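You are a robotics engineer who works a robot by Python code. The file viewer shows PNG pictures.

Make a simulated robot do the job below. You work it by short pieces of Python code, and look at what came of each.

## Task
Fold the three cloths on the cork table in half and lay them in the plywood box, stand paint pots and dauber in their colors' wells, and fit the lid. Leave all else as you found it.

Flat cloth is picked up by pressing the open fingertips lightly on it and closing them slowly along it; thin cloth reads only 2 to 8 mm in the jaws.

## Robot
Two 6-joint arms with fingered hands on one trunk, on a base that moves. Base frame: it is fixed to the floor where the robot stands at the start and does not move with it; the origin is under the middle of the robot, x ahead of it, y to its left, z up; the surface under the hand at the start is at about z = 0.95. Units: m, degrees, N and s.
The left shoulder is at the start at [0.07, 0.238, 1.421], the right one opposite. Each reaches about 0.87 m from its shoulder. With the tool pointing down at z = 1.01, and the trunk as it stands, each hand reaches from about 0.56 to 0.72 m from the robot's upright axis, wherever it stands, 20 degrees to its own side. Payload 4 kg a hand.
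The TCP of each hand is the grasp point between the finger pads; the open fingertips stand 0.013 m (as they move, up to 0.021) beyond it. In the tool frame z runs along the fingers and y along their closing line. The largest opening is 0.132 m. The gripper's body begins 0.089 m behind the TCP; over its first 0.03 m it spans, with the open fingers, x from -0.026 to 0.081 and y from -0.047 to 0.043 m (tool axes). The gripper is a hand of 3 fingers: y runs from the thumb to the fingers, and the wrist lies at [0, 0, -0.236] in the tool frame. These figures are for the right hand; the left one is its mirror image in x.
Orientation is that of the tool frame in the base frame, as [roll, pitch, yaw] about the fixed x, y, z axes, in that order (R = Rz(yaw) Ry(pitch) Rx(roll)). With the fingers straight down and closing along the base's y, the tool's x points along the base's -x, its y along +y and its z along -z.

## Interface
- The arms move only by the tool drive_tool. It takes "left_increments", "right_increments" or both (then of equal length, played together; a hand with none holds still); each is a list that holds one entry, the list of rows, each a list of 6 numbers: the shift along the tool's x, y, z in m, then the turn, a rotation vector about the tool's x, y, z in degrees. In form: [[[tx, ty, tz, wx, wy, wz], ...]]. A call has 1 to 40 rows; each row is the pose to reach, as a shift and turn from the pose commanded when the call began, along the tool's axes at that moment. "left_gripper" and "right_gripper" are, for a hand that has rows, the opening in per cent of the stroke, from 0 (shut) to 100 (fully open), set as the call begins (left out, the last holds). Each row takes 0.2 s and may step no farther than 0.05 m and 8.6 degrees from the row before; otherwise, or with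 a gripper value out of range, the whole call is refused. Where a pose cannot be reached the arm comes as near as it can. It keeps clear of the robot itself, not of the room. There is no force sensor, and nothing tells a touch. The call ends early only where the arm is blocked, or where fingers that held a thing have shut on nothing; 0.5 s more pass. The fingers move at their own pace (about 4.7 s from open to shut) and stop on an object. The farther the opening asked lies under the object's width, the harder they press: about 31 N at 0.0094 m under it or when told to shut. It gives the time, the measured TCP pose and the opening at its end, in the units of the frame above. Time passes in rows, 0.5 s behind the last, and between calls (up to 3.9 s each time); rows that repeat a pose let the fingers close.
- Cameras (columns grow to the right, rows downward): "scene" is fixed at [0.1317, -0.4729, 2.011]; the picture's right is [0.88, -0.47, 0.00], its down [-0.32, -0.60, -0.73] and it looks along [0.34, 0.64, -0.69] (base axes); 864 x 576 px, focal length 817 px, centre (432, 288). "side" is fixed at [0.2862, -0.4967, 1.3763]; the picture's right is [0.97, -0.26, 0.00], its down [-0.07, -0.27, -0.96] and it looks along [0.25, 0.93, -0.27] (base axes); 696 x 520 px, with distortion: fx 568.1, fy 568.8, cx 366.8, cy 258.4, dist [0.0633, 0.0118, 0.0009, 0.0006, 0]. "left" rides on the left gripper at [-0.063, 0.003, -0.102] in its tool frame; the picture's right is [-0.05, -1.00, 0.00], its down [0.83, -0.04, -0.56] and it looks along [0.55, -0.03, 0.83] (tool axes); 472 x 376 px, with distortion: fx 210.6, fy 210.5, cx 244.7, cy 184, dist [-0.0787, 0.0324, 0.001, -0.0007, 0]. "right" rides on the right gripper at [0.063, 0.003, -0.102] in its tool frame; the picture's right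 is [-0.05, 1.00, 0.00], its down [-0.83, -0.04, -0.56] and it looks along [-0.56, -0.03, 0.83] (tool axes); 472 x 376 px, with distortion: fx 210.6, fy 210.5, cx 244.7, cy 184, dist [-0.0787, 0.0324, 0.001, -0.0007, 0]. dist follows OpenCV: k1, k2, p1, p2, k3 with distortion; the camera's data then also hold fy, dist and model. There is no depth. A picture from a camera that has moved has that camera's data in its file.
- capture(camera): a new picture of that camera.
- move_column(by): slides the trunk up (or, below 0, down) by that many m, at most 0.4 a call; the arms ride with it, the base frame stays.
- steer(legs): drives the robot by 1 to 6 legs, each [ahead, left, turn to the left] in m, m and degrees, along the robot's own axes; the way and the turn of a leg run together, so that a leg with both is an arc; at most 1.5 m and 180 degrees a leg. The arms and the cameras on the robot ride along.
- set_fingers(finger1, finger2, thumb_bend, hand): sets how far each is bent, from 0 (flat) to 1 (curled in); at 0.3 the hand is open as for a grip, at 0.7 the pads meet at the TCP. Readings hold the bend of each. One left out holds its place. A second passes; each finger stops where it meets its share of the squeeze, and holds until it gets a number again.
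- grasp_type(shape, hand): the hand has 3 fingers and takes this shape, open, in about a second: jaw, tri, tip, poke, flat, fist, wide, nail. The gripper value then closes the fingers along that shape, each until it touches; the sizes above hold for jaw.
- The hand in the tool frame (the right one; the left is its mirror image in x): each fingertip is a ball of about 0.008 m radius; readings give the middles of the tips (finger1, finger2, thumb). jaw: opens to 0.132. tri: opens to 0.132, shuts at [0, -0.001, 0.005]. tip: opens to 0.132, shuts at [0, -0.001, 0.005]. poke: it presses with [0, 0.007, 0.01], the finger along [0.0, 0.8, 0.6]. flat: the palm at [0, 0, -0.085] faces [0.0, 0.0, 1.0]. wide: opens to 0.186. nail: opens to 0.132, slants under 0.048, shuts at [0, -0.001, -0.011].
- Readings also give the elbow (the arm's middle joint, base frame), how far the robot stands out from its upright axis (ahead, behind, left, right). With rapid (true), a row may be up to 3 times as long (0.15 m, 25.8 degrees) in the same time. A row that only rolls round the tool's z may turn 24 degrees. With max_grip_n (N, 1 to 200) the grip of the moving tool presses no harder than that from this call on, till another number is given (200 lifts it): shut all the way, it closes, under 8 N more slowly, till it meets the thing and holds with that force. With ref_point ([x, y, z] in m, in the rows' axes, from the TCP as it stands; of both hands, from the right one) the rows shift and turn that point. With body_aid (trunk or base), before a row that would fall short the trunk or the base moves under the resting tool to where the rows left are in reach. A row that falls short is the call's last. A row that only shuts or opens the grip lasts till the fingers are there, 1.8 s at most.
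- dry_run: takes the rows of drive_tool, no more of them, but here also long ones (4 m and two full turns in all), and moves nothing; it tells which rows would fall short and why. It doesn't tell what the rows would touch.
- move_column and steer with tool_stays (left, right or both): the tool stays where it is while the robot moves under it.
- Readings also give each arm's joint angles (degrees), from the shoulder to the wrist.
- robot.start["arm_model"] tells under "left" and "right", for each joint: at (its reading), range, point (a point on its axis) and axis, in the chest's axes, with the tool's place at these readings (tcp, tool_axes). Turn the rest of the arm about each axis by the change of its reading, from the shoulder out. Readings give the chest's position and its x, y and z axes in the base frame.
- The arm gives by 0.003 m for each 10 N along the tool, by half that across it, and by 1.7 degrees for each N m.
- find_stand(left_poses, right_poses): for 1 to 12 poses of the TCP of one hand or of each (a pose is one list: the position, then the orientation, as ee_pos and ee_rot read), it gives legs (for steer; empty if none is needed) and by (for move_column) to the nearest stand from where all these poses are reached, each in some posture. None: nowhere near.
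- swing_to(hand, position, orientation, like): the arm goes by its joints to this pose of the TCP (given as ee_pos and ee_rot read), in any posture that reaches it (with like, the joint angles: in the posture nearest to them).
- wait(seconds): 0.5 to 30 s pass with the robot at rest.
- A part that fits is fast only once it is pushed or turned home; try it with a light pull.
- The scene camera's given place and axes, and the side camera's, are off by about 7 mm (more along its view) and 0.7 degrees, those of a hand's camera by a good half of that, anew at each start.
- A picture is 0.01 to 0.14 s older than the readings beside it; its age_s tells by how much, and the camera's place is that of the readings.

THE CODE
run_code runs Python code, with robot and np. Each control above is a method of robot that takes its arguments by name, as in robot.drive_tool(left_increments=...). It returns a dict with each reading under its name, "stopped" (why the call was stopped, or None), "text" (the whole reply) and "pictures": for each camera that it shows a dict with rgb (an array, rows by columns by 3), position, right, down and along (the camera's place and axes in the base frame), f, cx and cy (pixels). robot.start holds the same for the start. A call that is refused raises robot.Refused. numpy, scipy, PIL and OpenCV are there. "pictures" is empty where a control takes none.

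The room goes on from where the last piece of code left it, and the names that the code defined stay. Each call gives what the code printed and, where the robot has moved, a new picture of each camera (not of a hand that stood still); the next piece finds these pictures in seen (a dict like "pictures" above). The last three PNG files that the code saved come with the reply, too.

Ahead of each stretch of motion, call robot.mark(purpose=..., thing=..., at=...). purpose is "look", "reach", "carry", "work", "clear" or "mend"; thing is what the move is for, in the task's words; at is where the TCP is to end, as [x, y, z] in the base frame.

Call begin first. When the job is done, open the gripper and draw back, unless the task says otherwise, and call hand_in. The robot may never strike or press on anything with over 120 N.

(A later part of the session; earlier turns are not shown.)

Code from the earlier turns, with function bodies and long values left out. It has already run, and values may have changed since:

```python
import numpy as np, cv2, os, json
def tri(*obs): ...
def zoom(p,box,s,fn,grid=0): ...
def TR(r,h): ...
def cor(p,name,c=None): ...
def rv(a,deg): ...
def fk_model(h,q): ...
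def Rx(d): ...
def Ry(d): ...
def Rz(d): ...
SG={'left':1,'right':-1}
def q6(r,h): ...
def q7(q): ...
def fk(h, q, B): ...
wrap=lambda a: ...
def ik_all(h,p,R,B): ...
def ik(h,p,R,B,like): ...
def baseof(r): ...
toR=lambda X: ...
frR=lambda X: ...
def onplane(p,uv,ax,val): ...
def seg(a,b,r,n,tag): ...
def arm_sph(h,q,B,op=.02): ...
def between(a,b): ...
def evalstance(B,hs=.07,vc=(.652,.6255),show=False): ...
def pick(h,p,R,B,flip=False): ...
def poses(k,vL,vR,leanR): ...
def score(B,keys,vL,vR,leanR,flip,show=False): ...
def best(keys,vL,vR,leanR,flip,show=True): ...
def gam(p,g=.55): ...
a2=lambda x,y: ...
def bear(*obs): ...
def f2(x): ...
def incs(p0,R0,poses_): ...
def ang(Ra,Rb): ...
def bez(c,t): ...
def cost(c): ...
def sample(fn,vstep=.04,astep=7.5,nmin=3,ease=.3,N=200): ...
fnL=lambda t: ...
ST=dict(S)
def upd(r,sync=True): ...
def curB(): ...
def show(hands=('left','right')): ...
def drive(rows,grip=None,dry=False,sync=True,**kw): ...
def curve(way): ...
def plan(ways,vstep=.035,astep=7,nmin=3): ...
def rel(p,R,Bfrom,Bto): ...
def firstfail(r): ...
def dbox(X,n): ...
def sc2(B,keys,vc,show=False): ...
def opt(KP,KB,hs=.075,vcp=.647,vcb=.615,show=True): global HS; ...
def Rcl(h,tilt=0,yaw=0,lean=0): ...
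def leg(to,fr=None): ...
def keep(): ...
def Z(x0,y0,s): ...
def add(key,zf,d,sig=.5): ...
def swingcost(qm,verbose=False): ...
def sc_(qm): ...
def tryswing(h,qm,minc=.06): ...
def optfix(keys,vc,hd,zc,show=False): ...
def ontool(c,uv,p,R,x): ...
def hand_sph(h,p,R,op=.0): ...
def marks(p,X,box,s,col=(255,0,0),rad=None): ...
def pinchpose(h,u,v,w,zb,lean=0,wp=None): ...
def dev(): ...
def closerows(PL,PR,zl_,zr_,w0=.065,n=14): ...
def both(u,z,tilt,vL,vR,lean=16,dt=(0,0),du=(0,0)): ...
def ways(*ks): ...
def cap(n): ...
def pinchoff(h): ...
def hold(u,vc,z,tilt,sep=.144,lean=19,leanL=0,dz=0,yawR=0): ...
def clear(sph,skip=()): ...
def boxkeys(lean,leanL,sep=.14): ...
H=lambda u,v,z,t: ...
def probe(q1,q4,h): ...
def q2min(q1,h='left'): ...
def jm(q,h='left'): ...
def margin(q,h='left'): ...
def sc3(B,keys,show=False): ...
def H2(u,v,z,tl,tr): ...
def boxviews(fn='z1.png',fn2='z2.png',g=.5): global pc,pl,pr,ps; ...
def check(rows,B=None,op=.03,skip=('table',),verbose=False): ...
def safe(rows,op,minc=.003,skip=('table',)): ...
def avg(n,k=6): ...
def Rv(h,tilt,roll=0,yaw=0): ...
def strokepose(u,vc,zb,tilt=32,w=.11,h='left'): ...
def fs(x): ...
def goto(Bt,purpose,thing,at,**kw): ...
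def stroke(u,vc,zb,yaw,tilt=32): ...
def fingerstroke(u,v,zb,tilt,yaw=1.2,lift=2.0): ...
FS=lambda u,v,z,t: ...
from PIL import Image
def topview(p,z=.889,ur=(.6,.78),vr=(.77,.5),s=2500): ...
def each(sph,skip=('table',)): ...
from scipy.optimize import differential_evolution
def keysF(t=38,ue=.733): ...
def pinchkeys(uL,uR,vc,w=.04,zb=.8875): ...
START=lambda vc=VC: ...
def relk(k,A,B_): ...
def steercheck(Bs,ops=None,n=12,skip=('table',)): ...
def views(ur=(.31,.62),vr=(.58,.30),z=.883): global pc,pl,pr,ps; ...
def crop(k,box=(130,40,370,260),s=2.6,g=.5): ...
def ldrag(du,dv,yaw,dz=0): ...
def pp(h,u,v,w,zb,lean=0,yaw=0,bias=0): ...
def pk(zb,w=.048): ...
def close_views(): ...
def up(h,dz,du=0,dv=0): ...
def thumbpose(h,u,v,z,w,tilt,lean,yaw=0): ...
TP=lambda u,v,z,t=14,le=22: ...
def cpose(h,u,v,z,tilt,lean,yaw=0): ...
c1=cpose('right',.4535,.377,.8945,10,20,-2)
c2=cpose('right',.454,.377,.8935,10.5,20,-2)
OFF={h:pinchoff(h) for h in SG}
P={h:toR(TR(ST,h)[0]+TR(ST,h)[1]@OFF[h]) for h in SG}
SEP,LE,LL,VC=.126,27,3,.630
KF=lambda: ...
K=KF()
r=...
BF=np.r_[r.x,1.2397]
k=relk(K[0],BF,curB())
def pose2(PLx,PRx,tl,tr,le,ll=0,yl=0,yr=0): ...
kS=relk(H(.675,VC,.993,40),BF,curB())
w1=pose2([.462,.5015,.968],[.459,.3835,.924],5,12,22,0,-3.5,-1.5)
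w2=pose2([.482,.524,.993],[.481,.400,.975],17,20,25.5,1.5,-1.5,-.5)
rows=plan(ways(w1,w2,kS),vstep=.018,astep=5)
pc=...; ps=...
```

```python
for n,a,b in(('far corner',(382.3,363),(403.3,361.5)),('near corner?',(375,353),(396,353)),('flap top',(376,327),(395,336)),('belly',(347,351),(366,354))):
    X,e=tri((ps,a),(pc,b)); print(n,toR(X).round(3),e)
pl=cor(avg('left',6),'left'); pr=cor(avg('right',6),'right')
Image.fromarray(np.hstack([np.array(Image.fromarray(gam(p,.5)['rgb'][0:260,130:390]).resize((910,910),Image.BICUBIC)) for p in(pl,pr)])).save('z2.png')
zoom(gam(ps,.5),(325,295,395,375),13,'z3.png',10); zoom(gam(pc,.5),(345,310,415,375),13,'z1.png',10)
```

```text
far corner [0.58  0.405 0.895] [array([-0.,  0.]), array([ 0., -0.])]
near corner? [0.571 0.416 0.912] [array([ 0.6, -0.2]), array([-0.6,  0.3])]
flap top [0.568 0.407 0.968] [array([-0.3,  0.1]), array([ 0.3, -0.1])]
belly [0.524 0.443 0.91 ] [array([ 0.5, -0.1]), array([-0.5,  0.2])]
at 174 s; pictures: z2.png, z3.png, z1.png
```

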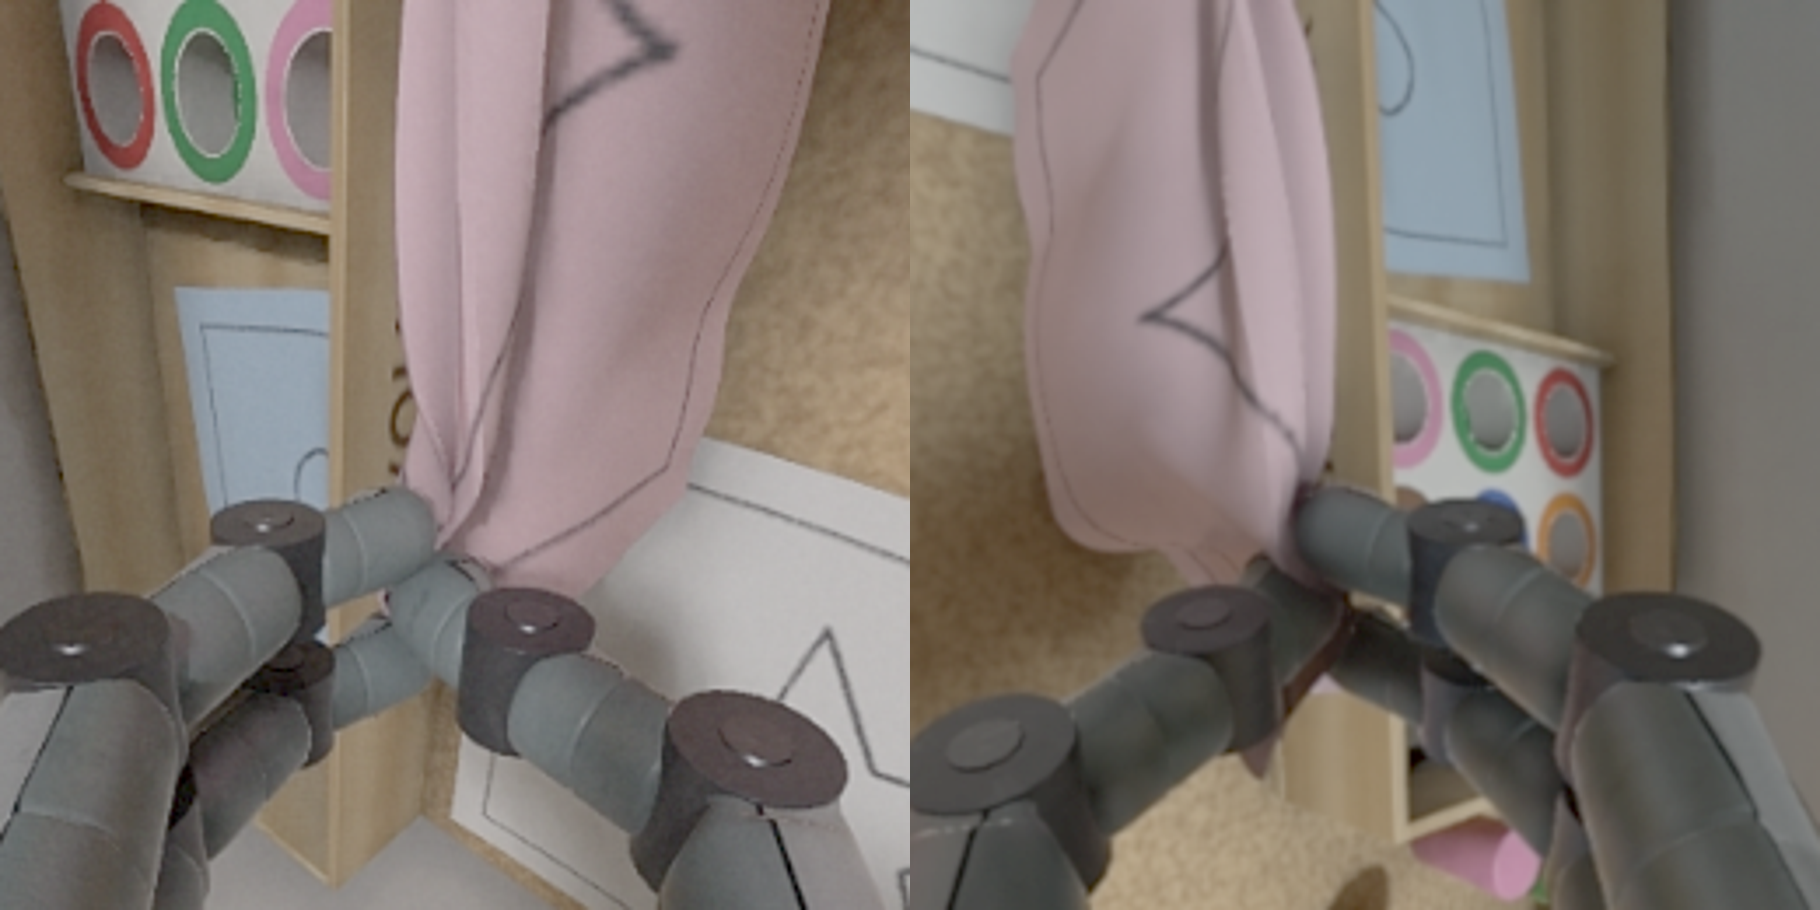

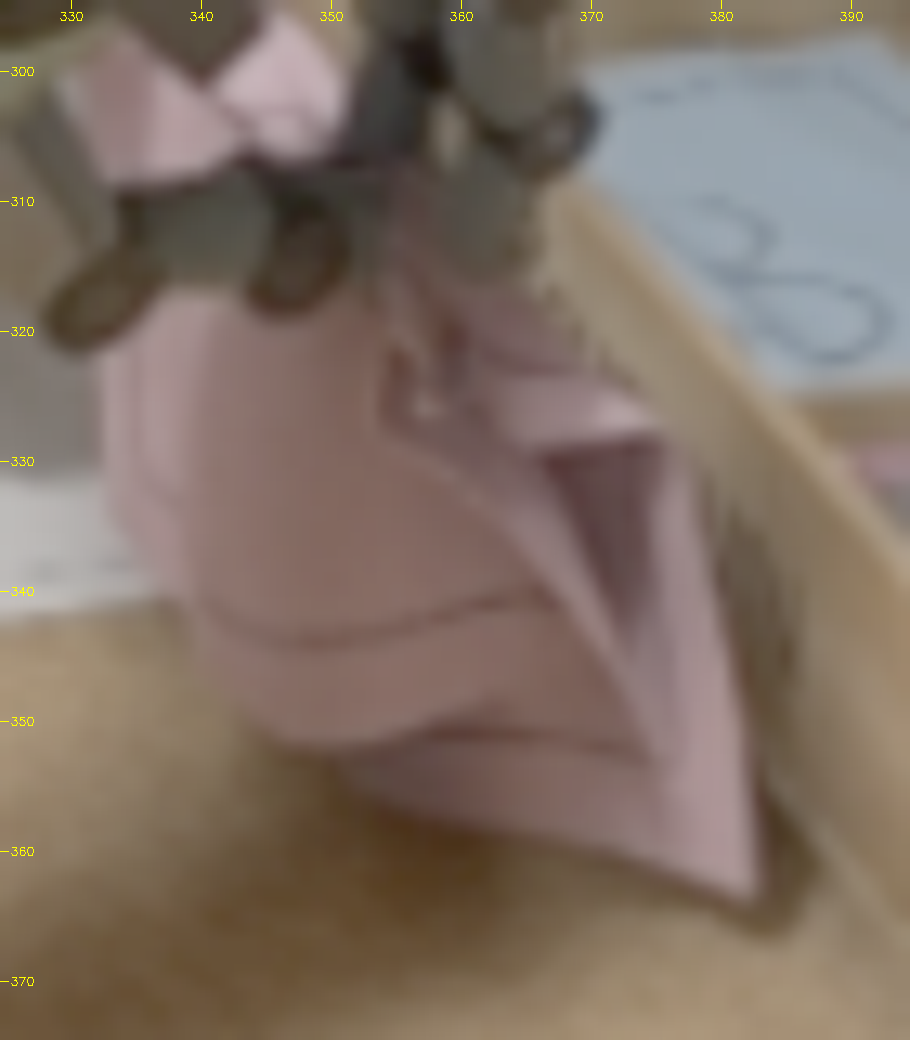

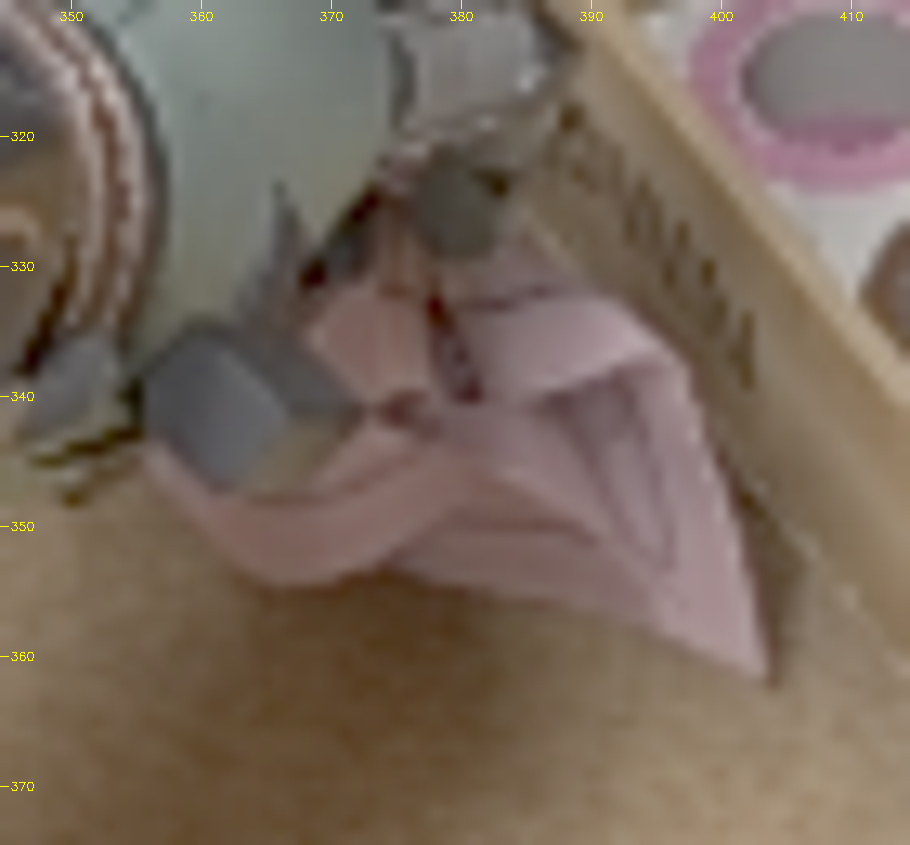

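```python
def goto2(Bs,purpose,thing,at,**kw):
    cur=np.array(ST['robot x, y, heading']); B0_=curB(); legs=[]; fr=cur
    for Bt in Bs:
        to=cur+(Bt[:3]-B0_[:3]); legs.append(leg(to,fr)); fr=to
    print(np.round(legs,3)); robot.mark(purpose=purpose,thing=thing,at=[float(v) for v in at])
    r=robot.steer(legs=legs,**kw); upd(r)
    if r['stopped']: print('STOPPED',r['stopped'])
    return r
Bm=BF+np.r_[frR([-.112,0,0])[:2],0,0]
if steercheck([Bm,BF])>.006:
    goto2([Bm,BF],'carry','pink cloth',H(.675,VC,.993,40)['left'][0]); show(); keep()
    print({h:toR(TR(ST,h)[0]+TR(ST,h)[1]@OFF[h]).round(4) for h in SG})
    boxviews()
```

```text
steer {'left': (0.0165, 'handle', 'elbow', np.float64(1.0)), 'right': (0.0145, 'shelf', 'wrist', np.float64(1.0))}
[[ 0.059  0.13  -0.328]
 [ 0.109 -0.028  0.   ]]
t 176.7 stopped None base [-0.0774, 0.4338, 17.0] chest [-0.0709  0.4347 16.6899  1.2397]
  left room [0.6659 0.6946 0.9977] z-axis [ 0.643  0.053 -0.764] y-axis [0.765 0.003 0.644] open 0.0 q [ 48.8 -17.5  68.  -11.4 -77.2  -5.6] tips [[-0.0119, 0.0056, 0.0062], [0.0118, 0.004, 0.0049], [0.0003, -0.0038, 0.0046]]
  right room [0.669  0.566  0.9981] z-axis [ 0.573  0.455 -0.681] y-axis [0.765 0.002 0.644] open 0.0 q [ 39.7 -16.6  81.1   0.9 -76.5   9.7] tips [[0.0114, 0.0026, 0.0048], [-0.012, 0.0058, 0.0067], [-0.0002, -0.006, 0.0054]]
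kept 29 ['scene', 'right', 'left', 'side']
{'left': array([0.6695, 0.6949, 0.9943]), 'right': array([0.672 , 0.5687, 0.9937])}
at 177 s; pictures: scene, right, left, side, z1.png, z2.png
```

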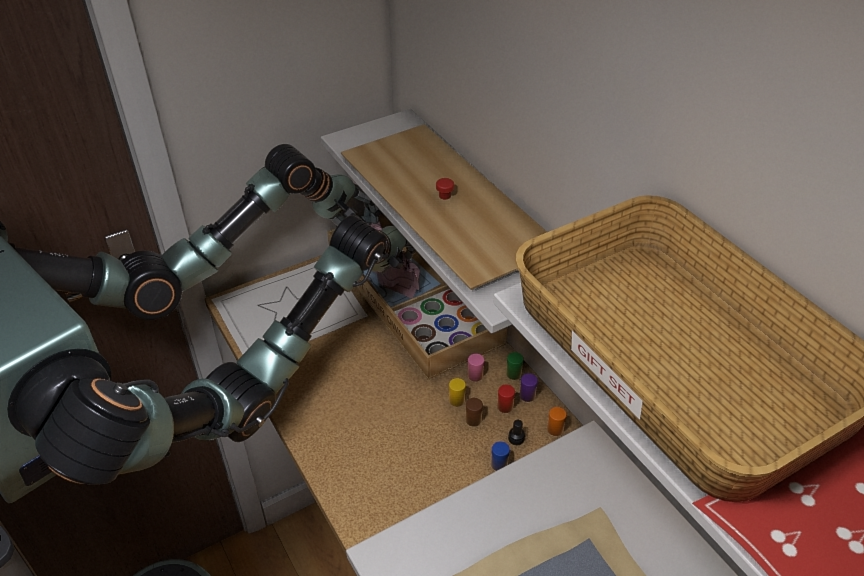

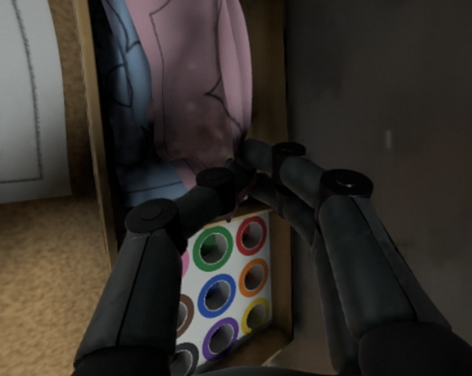

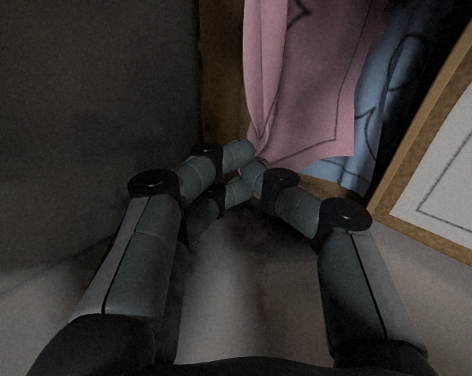

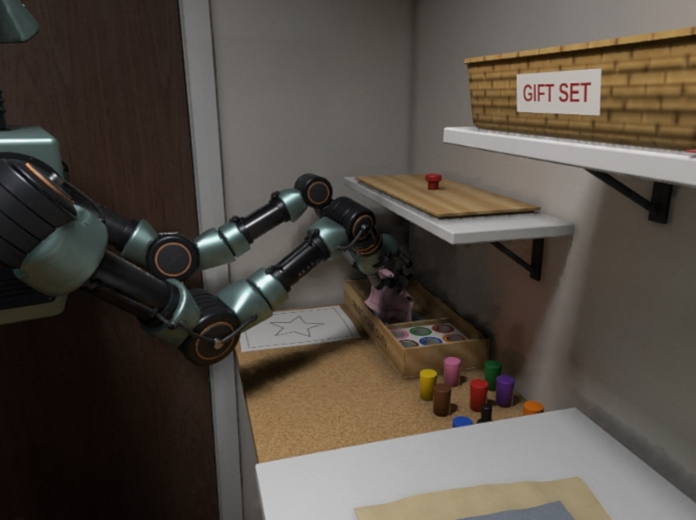

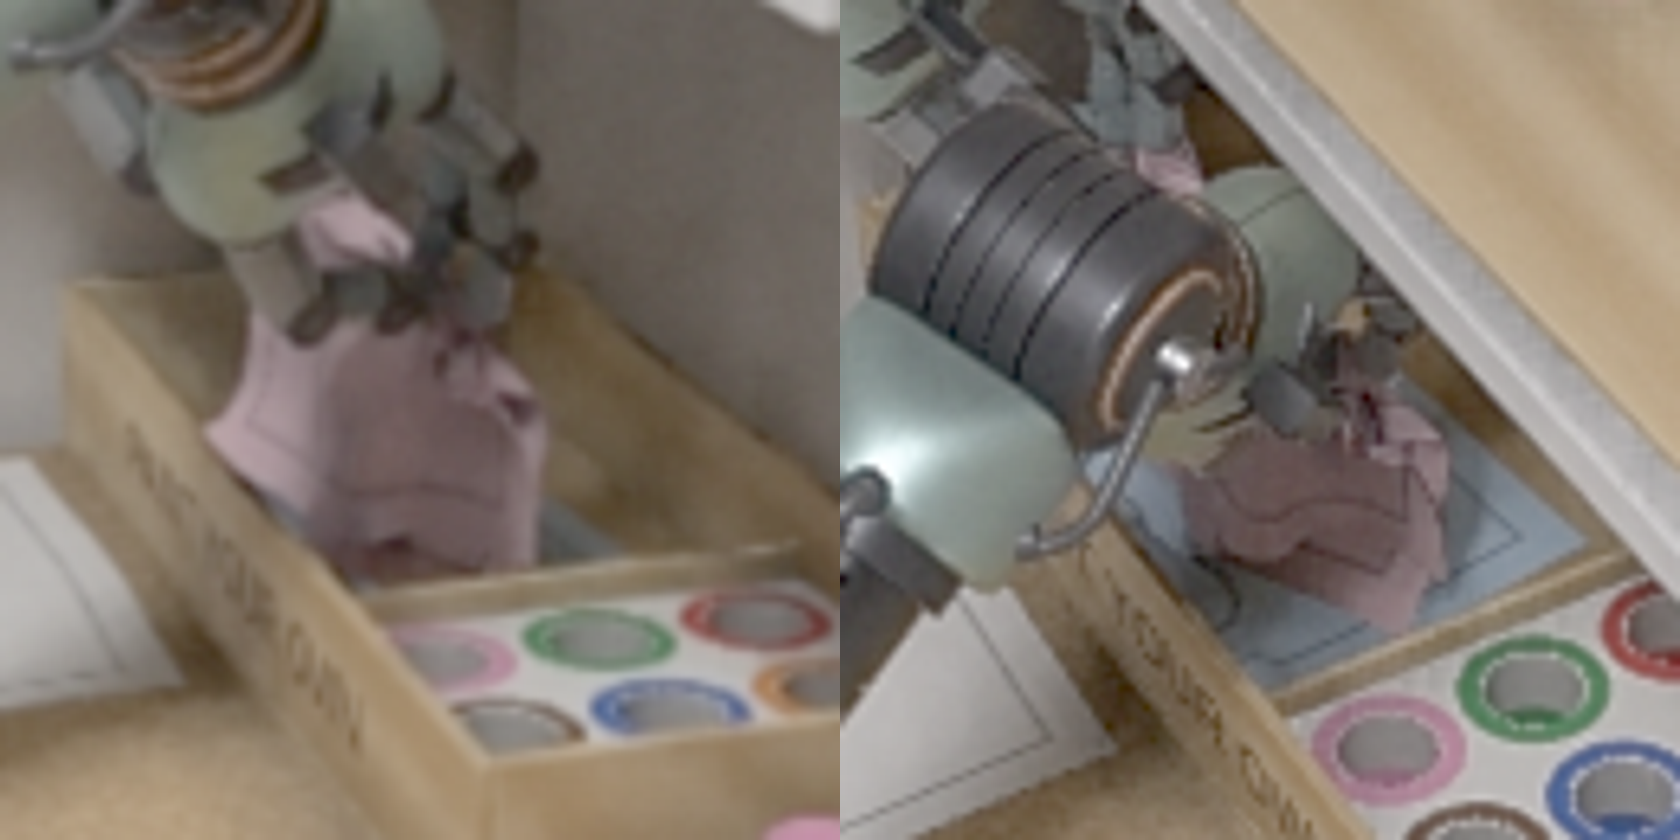

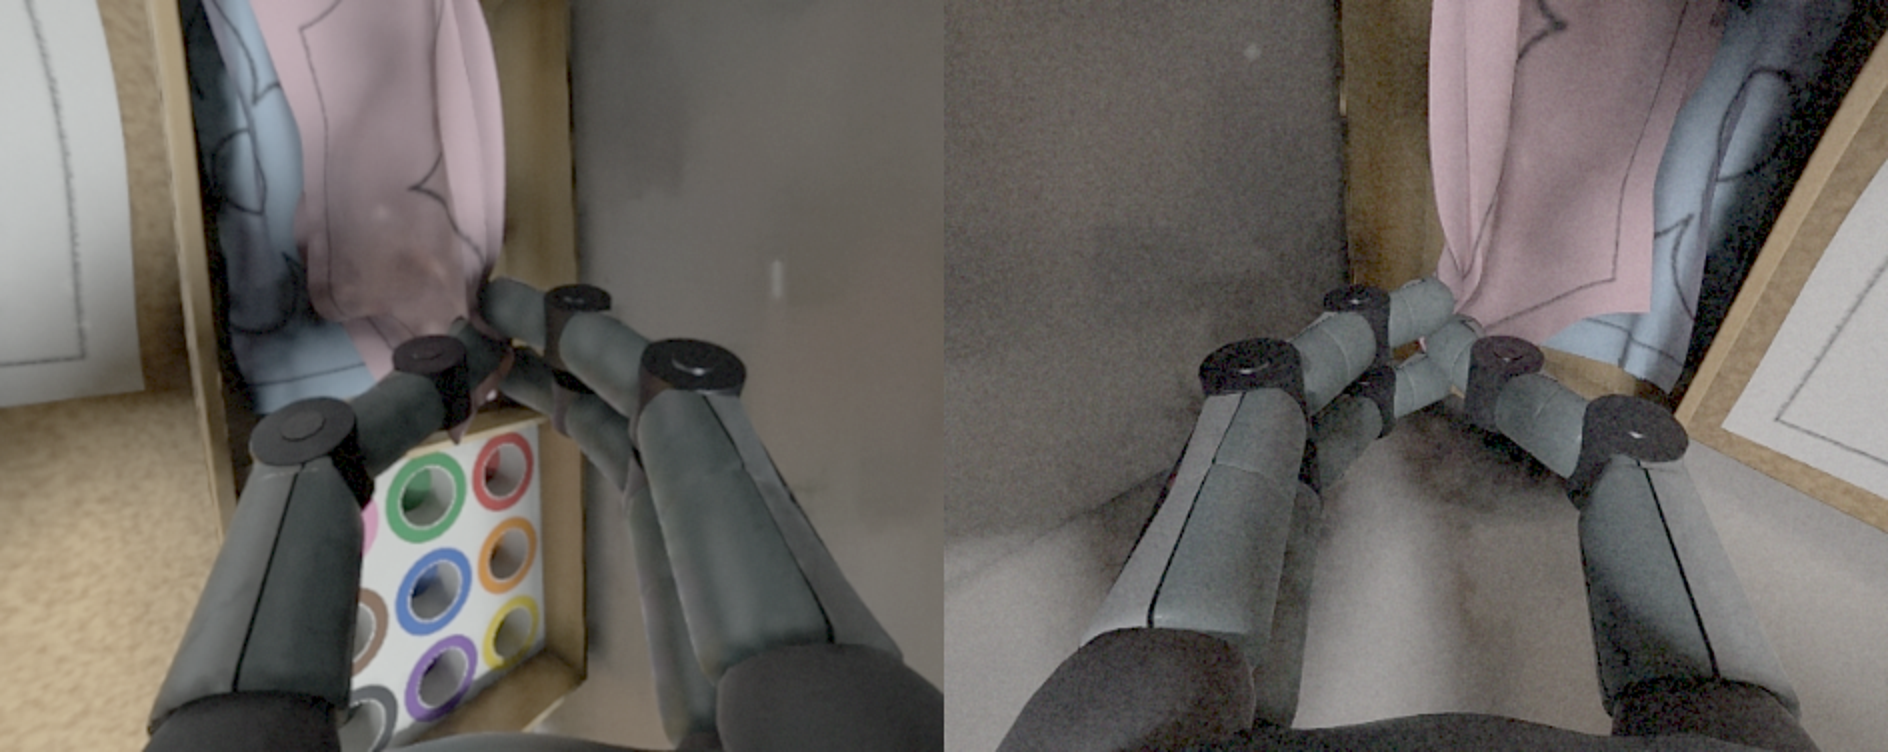

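```python
ps=cor(avg('side',10),'side'); pc=cor(avg('scene',10),'scene'); pl=cor(avg('left',10),'left'); pr=cor(avg('right',10),'right')
zoom(gam(ps,.45),(358,275,422,330),16,'z1.png',5); zoom(gam(pc,.45),(368,255,432,305),16,'z2.png',5)
Image.fromarray(np.hstack([np.array(Image.fromarray(gam(pl,.45)['rgb'][0:220,220:420]).resize((900,990),Image.BICUBIC)),np.array(Image.fromarray(gam(pr,.45)['rgb'][0:220,90:290]).resize((900,990),Image.BICUBIC))])).save('z3.png')
```

```text
at 183 s; pictures: z1.png, z2.png, z3.png
```

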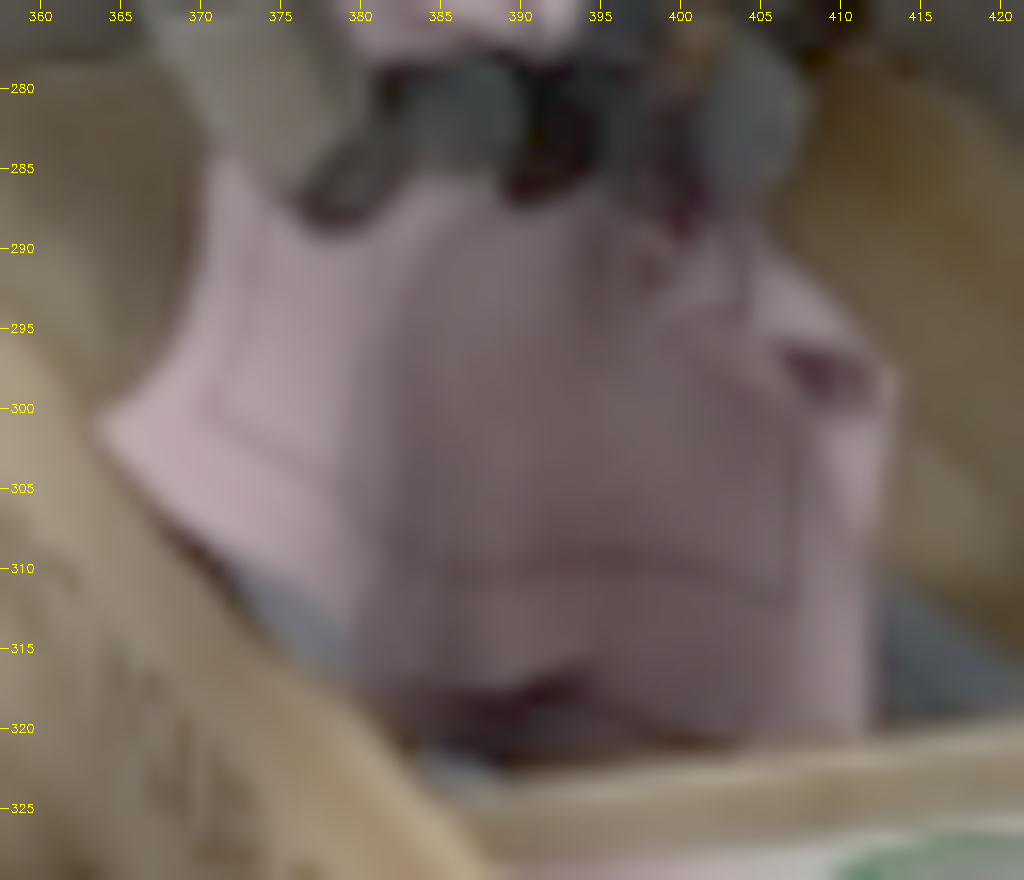

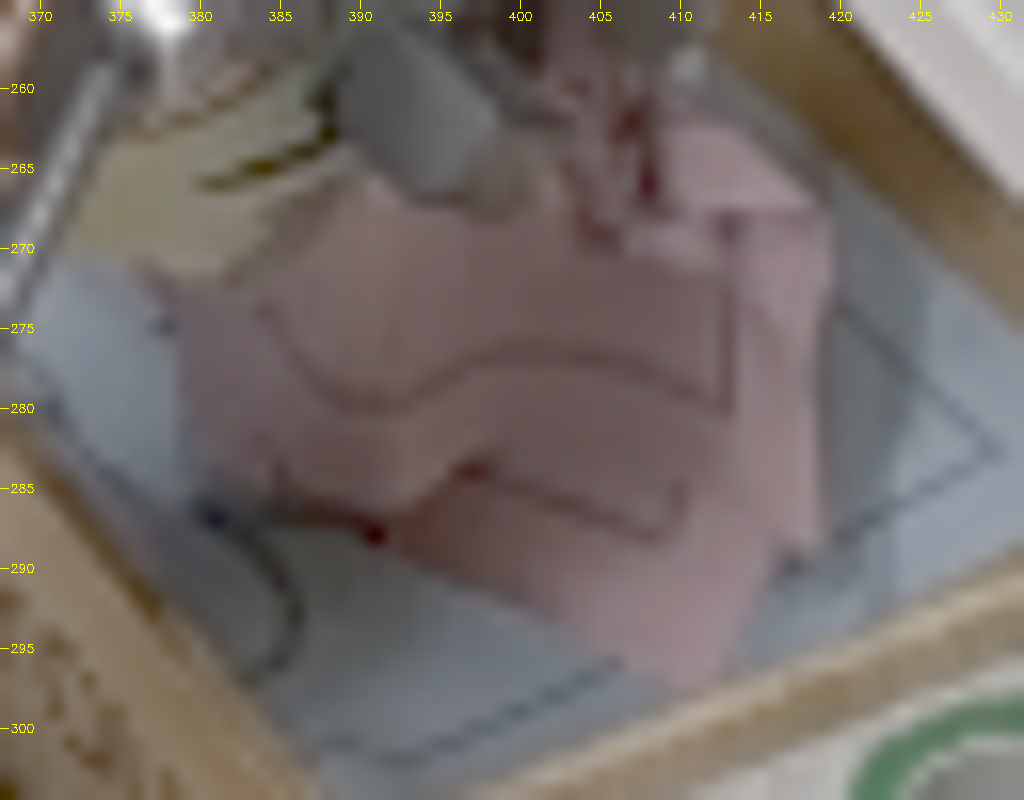

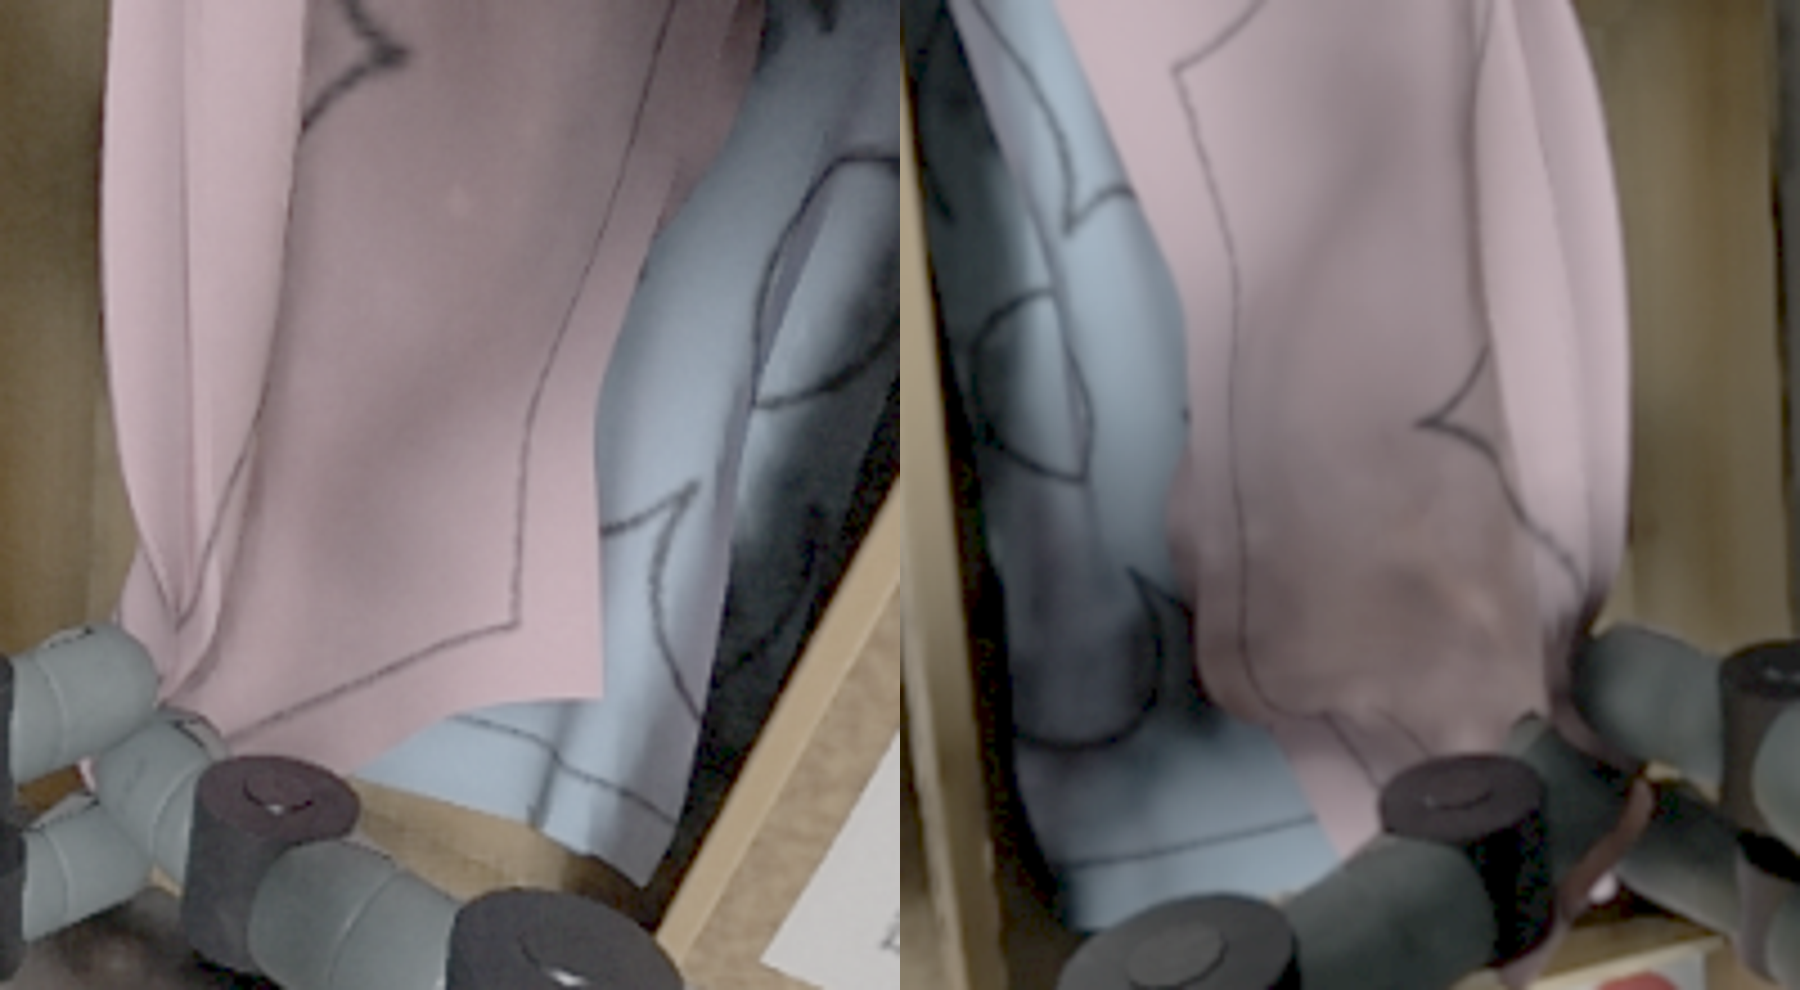

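```python
for n,o in(('near L corner',((pl,(353.5,154.4)),(ps,(363.7,301)))),('near L border',((pl,(334.7,138.4)),(pr,(151.3,15.3)),(ps,(370.5,300)))),('near R border',((ps,(407,312)),(pc,(413,280.3)))),('near R corner',((ps,(411.5,321.5)),(pc,(418.7,289)))),('belly border',((ps,(386,310.5)),(pc,(390.5,280)))),('heart tip',((pl,(309,11.3)),(pr,(205.7,94))))):
    X,e=tri(*o); print(n,toR(X).round(3),np.round(e,1).tolist())
print('far R corner',onplane(pc,(410.5,297.7),2,.892).round(3),'border',onplane(pc,(409,288),2,.895).round(3),'edge',onplane(pc,(391,288),2,.892).round(3),onplane(pc,(380,283),2,.893).round(3))
B=curB()
for k in (H(.645,VC,1.0,33),H(.65,VC,.985,34),H(.65,VC,.97,33),H(.68,VC,.96,38)):
    print([ (pick(h,*k[h],B).round(0),round(margin(pick(h,*k[h],B),h),1),clear(arm_sph(h,pick(h,*k[h],B),B,0),('table',))) for h in SG])
```

```text
near L corner [0.633 0.701 0.907] [[-1.7, -1.2], [-0.7, 0.0]]
near L border [0.649 0.693 0.911] [[-0.6, 0.2], [-0.5, 0.5], [-0.0, -0.0]]
near R border [0.687 0.554 0.928] [[0.0, -0.0], [-0.0, 0.0]]
near R corner [0.694 0.544 0.91 ] [[0.0, -0.0], [-0.0, 0.0]]
belly border [0.649 0.578 0.927] [[0.5, -0.1], [-0.5, 0.2]]
heart tip [0.661 0.618 0.968] [[-0.5, -0.1], [-0.4, -0.0]]
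far R corner [0.676 0.546 0.892] border [0.686 0.57  0.895] edge [0.656 0.591 0.892] [0.644 0.614 0.893]
[(array([ 50., -18.,  69., -12., -87.,  -6.]), np.float64(1.2), (0.02, 'handle', 'elbow')), (array([ 40., -17.,  84.,   1., -86.,  13.]), np.float64(0.9), (0.0166, 'shelf', 'wrist'))]
[(array([ 49., -18.,  68., -12., -84.,  -6.]), np.float64(1.0), (0.0174, 'handle', 'elbow')), (array([ 39., -17.,  83.,   2., -83.,  12.]), np.float64(0.9), (0.0191, 'shelf', 'wrist'))]
[(array([ 49., -18.,  66., -12., -83.,  -6.]), np.float64(1.2), (0.0158, 'handle', 'elbow')), (array([ 39., -16.,  81.,   2., -82.,  12.]), np.float64(1.2), (0.0228, 'shelf', 'wrist'))]
[(array([ 50., -17.,  60., -11., -72.,  -4.]), np.float64(2.2), (0.0138, 'handle', 'elbow')), (array([ 40., -15.,  76.,   3., -73.,  10.]), np.float64(3.1), (0.0181, 'bfront', 'finger'))]
at 183 s; pictures: none, as the robot has not moved
```

```python
HR=lambda u,z,t,ro,v=VC:hold(u,v,z,t,SEP,LE,LL,0,ro)
k0=HR(.645,1.007,33,0); k1=HR(.645,1.007,33,20)
print(toR(k0['right'][1][:,0]).round(2),toR(k1['right'][1][:,0]).round(2))
kk={'left':HR(.652,1.003,35,20)['left'],'right':HR(.645,1.007,33,20)['right']}
rows=plan(ways(kk),vstep=.008,astep=5)
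if safe(rows,0):
    robot.mark(purpose='carry',thing='pink cloth',at=[float(x) for x in kk['left'][0]])
    drive(rows); show(); boxviews()
```

```text
[-0.25  0.89  0.38] [0.05 0.84 0.54]
  rows 8 {'left': [(0.0157, 'handle', 'elbow', 0), (1.1, 0, array([ 49., -18.,  68., -11., -77.,  -6.]))], 'right': [(0.0155, 'shelf', 'wrist', 3), (1.0, 4, array([ 41., -17.,  83.,   1., -84.,  26.]))]} between (0.0138, 'cam', 'cam', 0)
t 189.3 stopped None base [-0.0775, 0.4338, 17.0] chest [-0.0704  0.4347 16.697   1.2397]
  left room [0.6492 0.6926 1.0064] z-axis [ 0.576  0.055 -0.815] y-axis [ 0.817 -0.001  0.577] open 0.0 q [ 50.3 -18.   69.2 -12.3 -84.7  -5.9] tips [[-0.0119, 0.0056, 0.0062], [0.0118, 0.004, 0.0049], [0.0003, -0.0038, 0.0046]]
  right room [0.6436 0.5643 1.0108] z-axis [ 0.486  0.453 -0.748] y-axis [ 0.873 -0.301  0.384] open 0.0 q [ 41.4 -17.2  83.8   1.4 -87.   33.3] tips [[0.0114, 0.0026, 0.0048], [-0.012, 0.0058, 0.0067], [-0.0002, -0.006, 0.0054]]
at 190 s; pictures: scene, right, left, side, z1.png, z2.png
```

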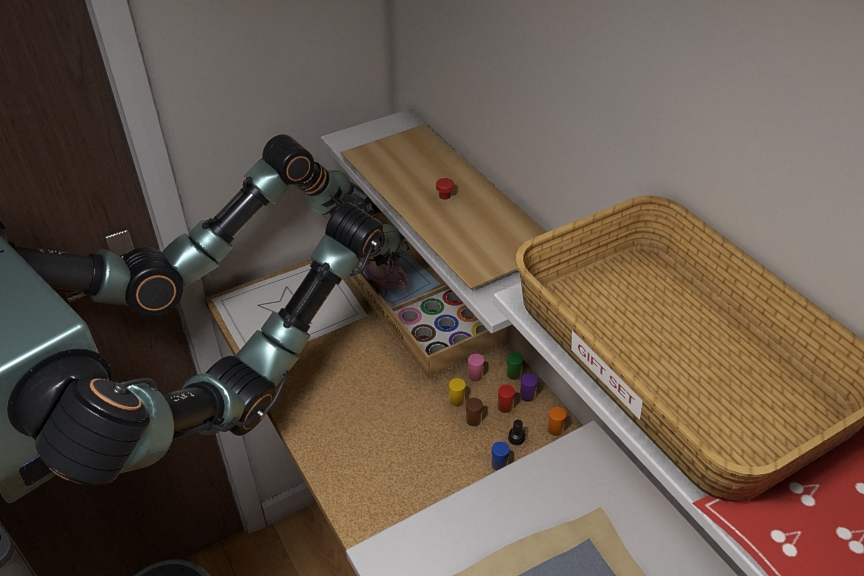

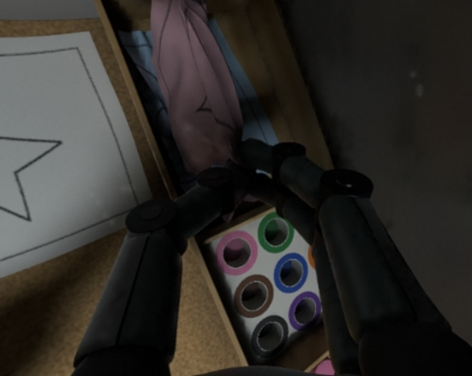

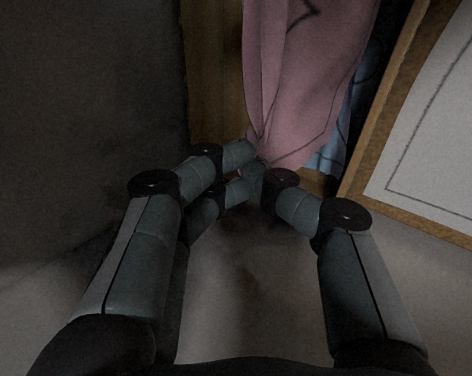

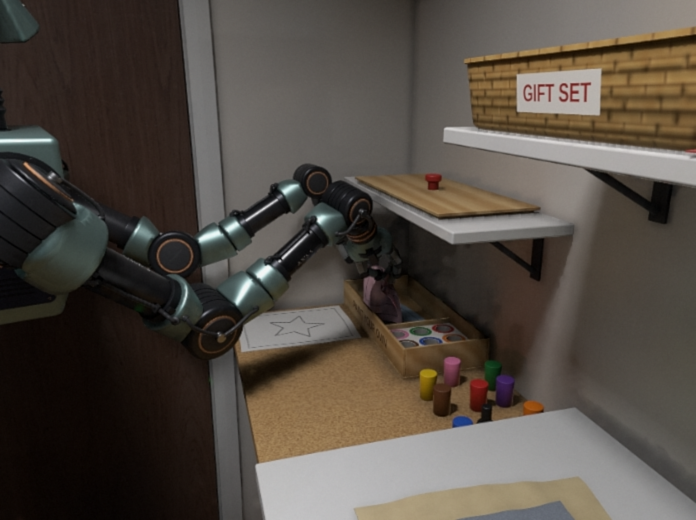

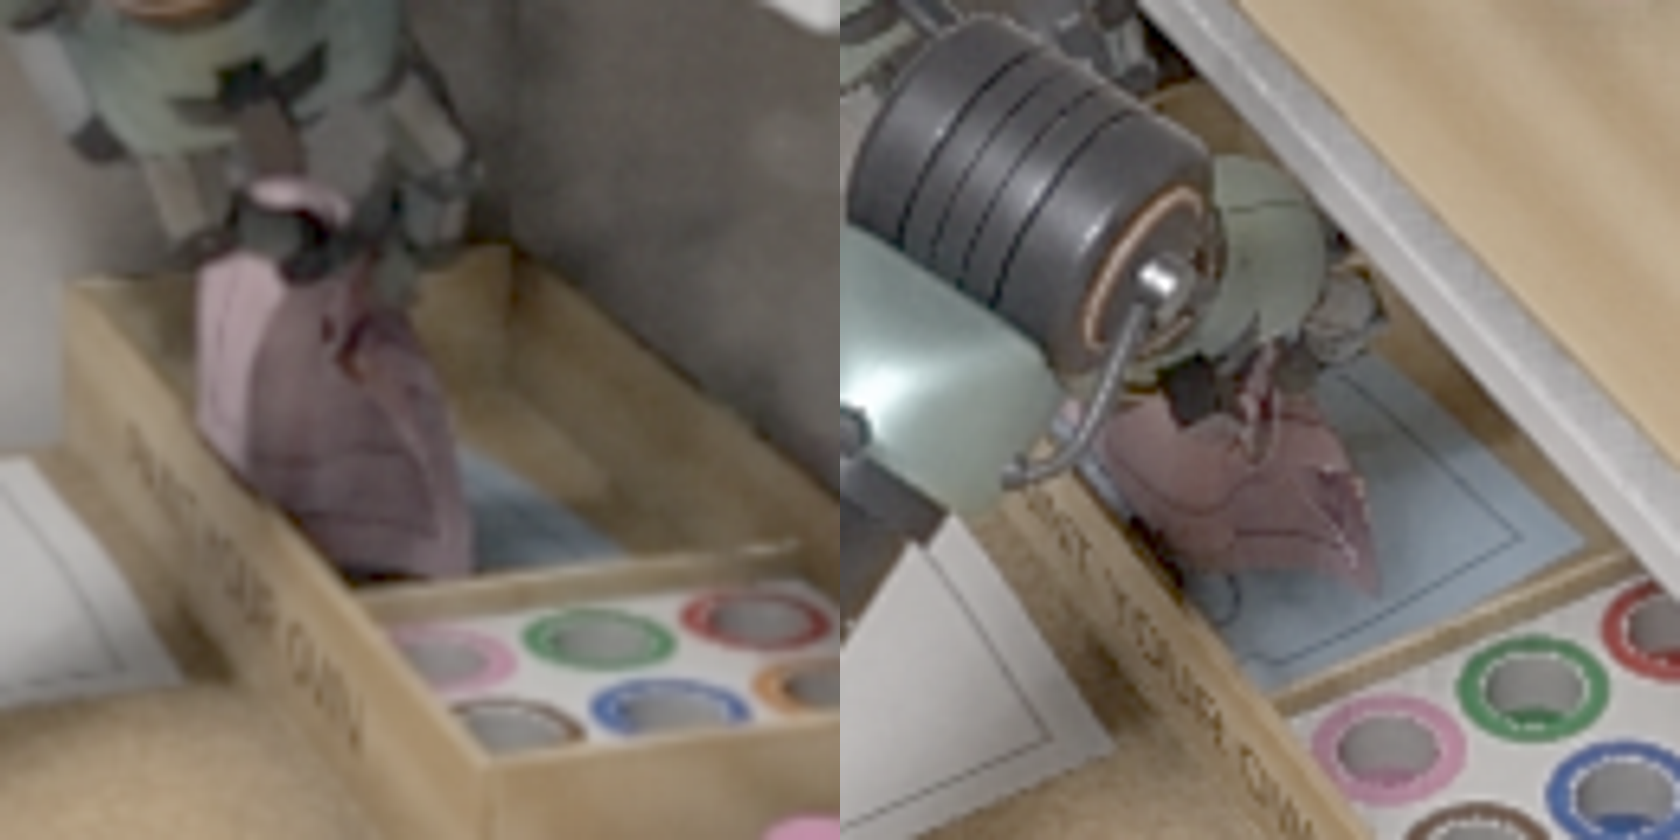

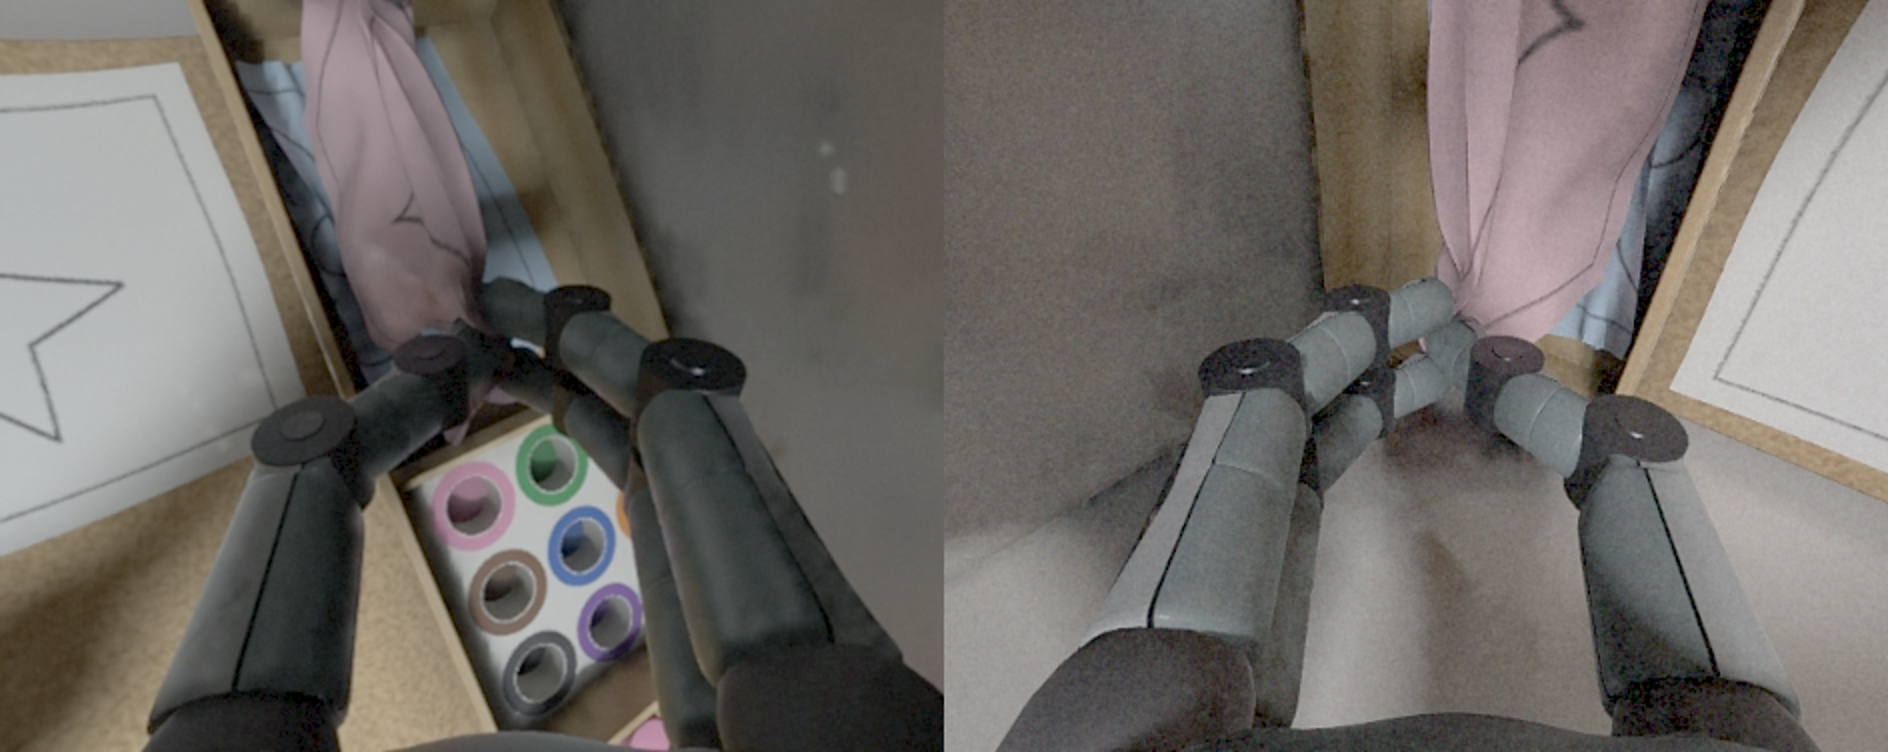

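```python
def HH(uL,uR,zL,zR,tl,tr,ro=20,le=LE,vL=.693,sep=SEP):
    dv=np.sqrt(sep**2-(uL-uR)**2-(zL-zR)**2); Rl=Rcl('left',tl,0,LL); Rr=Rcl('right',tr,0,le)@Rz(ro)
    return {'left':(frR([uL,vL,zL])-Rl@OFF['left'],Rl),'right':(frR([uR,vL-dv,zR])-Rr@OFF['right'],Rr)}
w=[HH(.636,.618,1.006,1.010,30,25,24),HH(.637,.619,.997,.999,30,25,24),HH(.645,.627,.984,.984,32,27,24)]
rows=plan(ways(*w),vstep=.009,astep=5)
if safe(rows,0):
    robot.mark(purpose='carry',thing='pink cloth',at=[float(x) for x in w[-1]['left'][0]])
    drive(rows); show(); boxviews()
```

```text
rows 10 {'left': [(0.0164, 'shelf', 'rings', 3), (1.0, 0, array([ 50., -18.,  69., -12., -85.,  -6.]))], 'right': [(0.0143, 'shelf', 'rings', 4), (0.9, 8, array([ 40., -17.,  83.,   3., -91.,  40.]))]} between (0.0233, 'cam', 'cam', 0)
t 196.0 stopped None base [-0.0775, 0.4338, 17.0] chest [-0.0703  0.4347 16.697   1.2397]
  left room [0.6421 0.693  0.9876] z-axis [ 0.521  0.048 -0.852] y-axis [0.853 0.001 0.522] open 0.0 q [ 50.5 -17.5  66.8 -11.8 -86.3  -5.6] tips [[-0.0119, 0.0056, 0.0062], [0.0118, 0.004, 0.0049], [0.0003, -0.0038, 0.0046]]
  right room [0.6248 0.5654 0.9893] z-axis [ 0.403  0.456 -0.793] y-axis [ 0.898 -0.363  0.247] open 0.0 q [ 40.5 -17.1  83.2   3.  -90.7  40.1] tips [[0.0114, 0.0026, 0.0048], [-0.012, 0.0058, 0.0067], [-0.0002, -0.006, 0.0054]]
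at 196 s; pictures: scene, right, left, side, z1.png, z2.png
```

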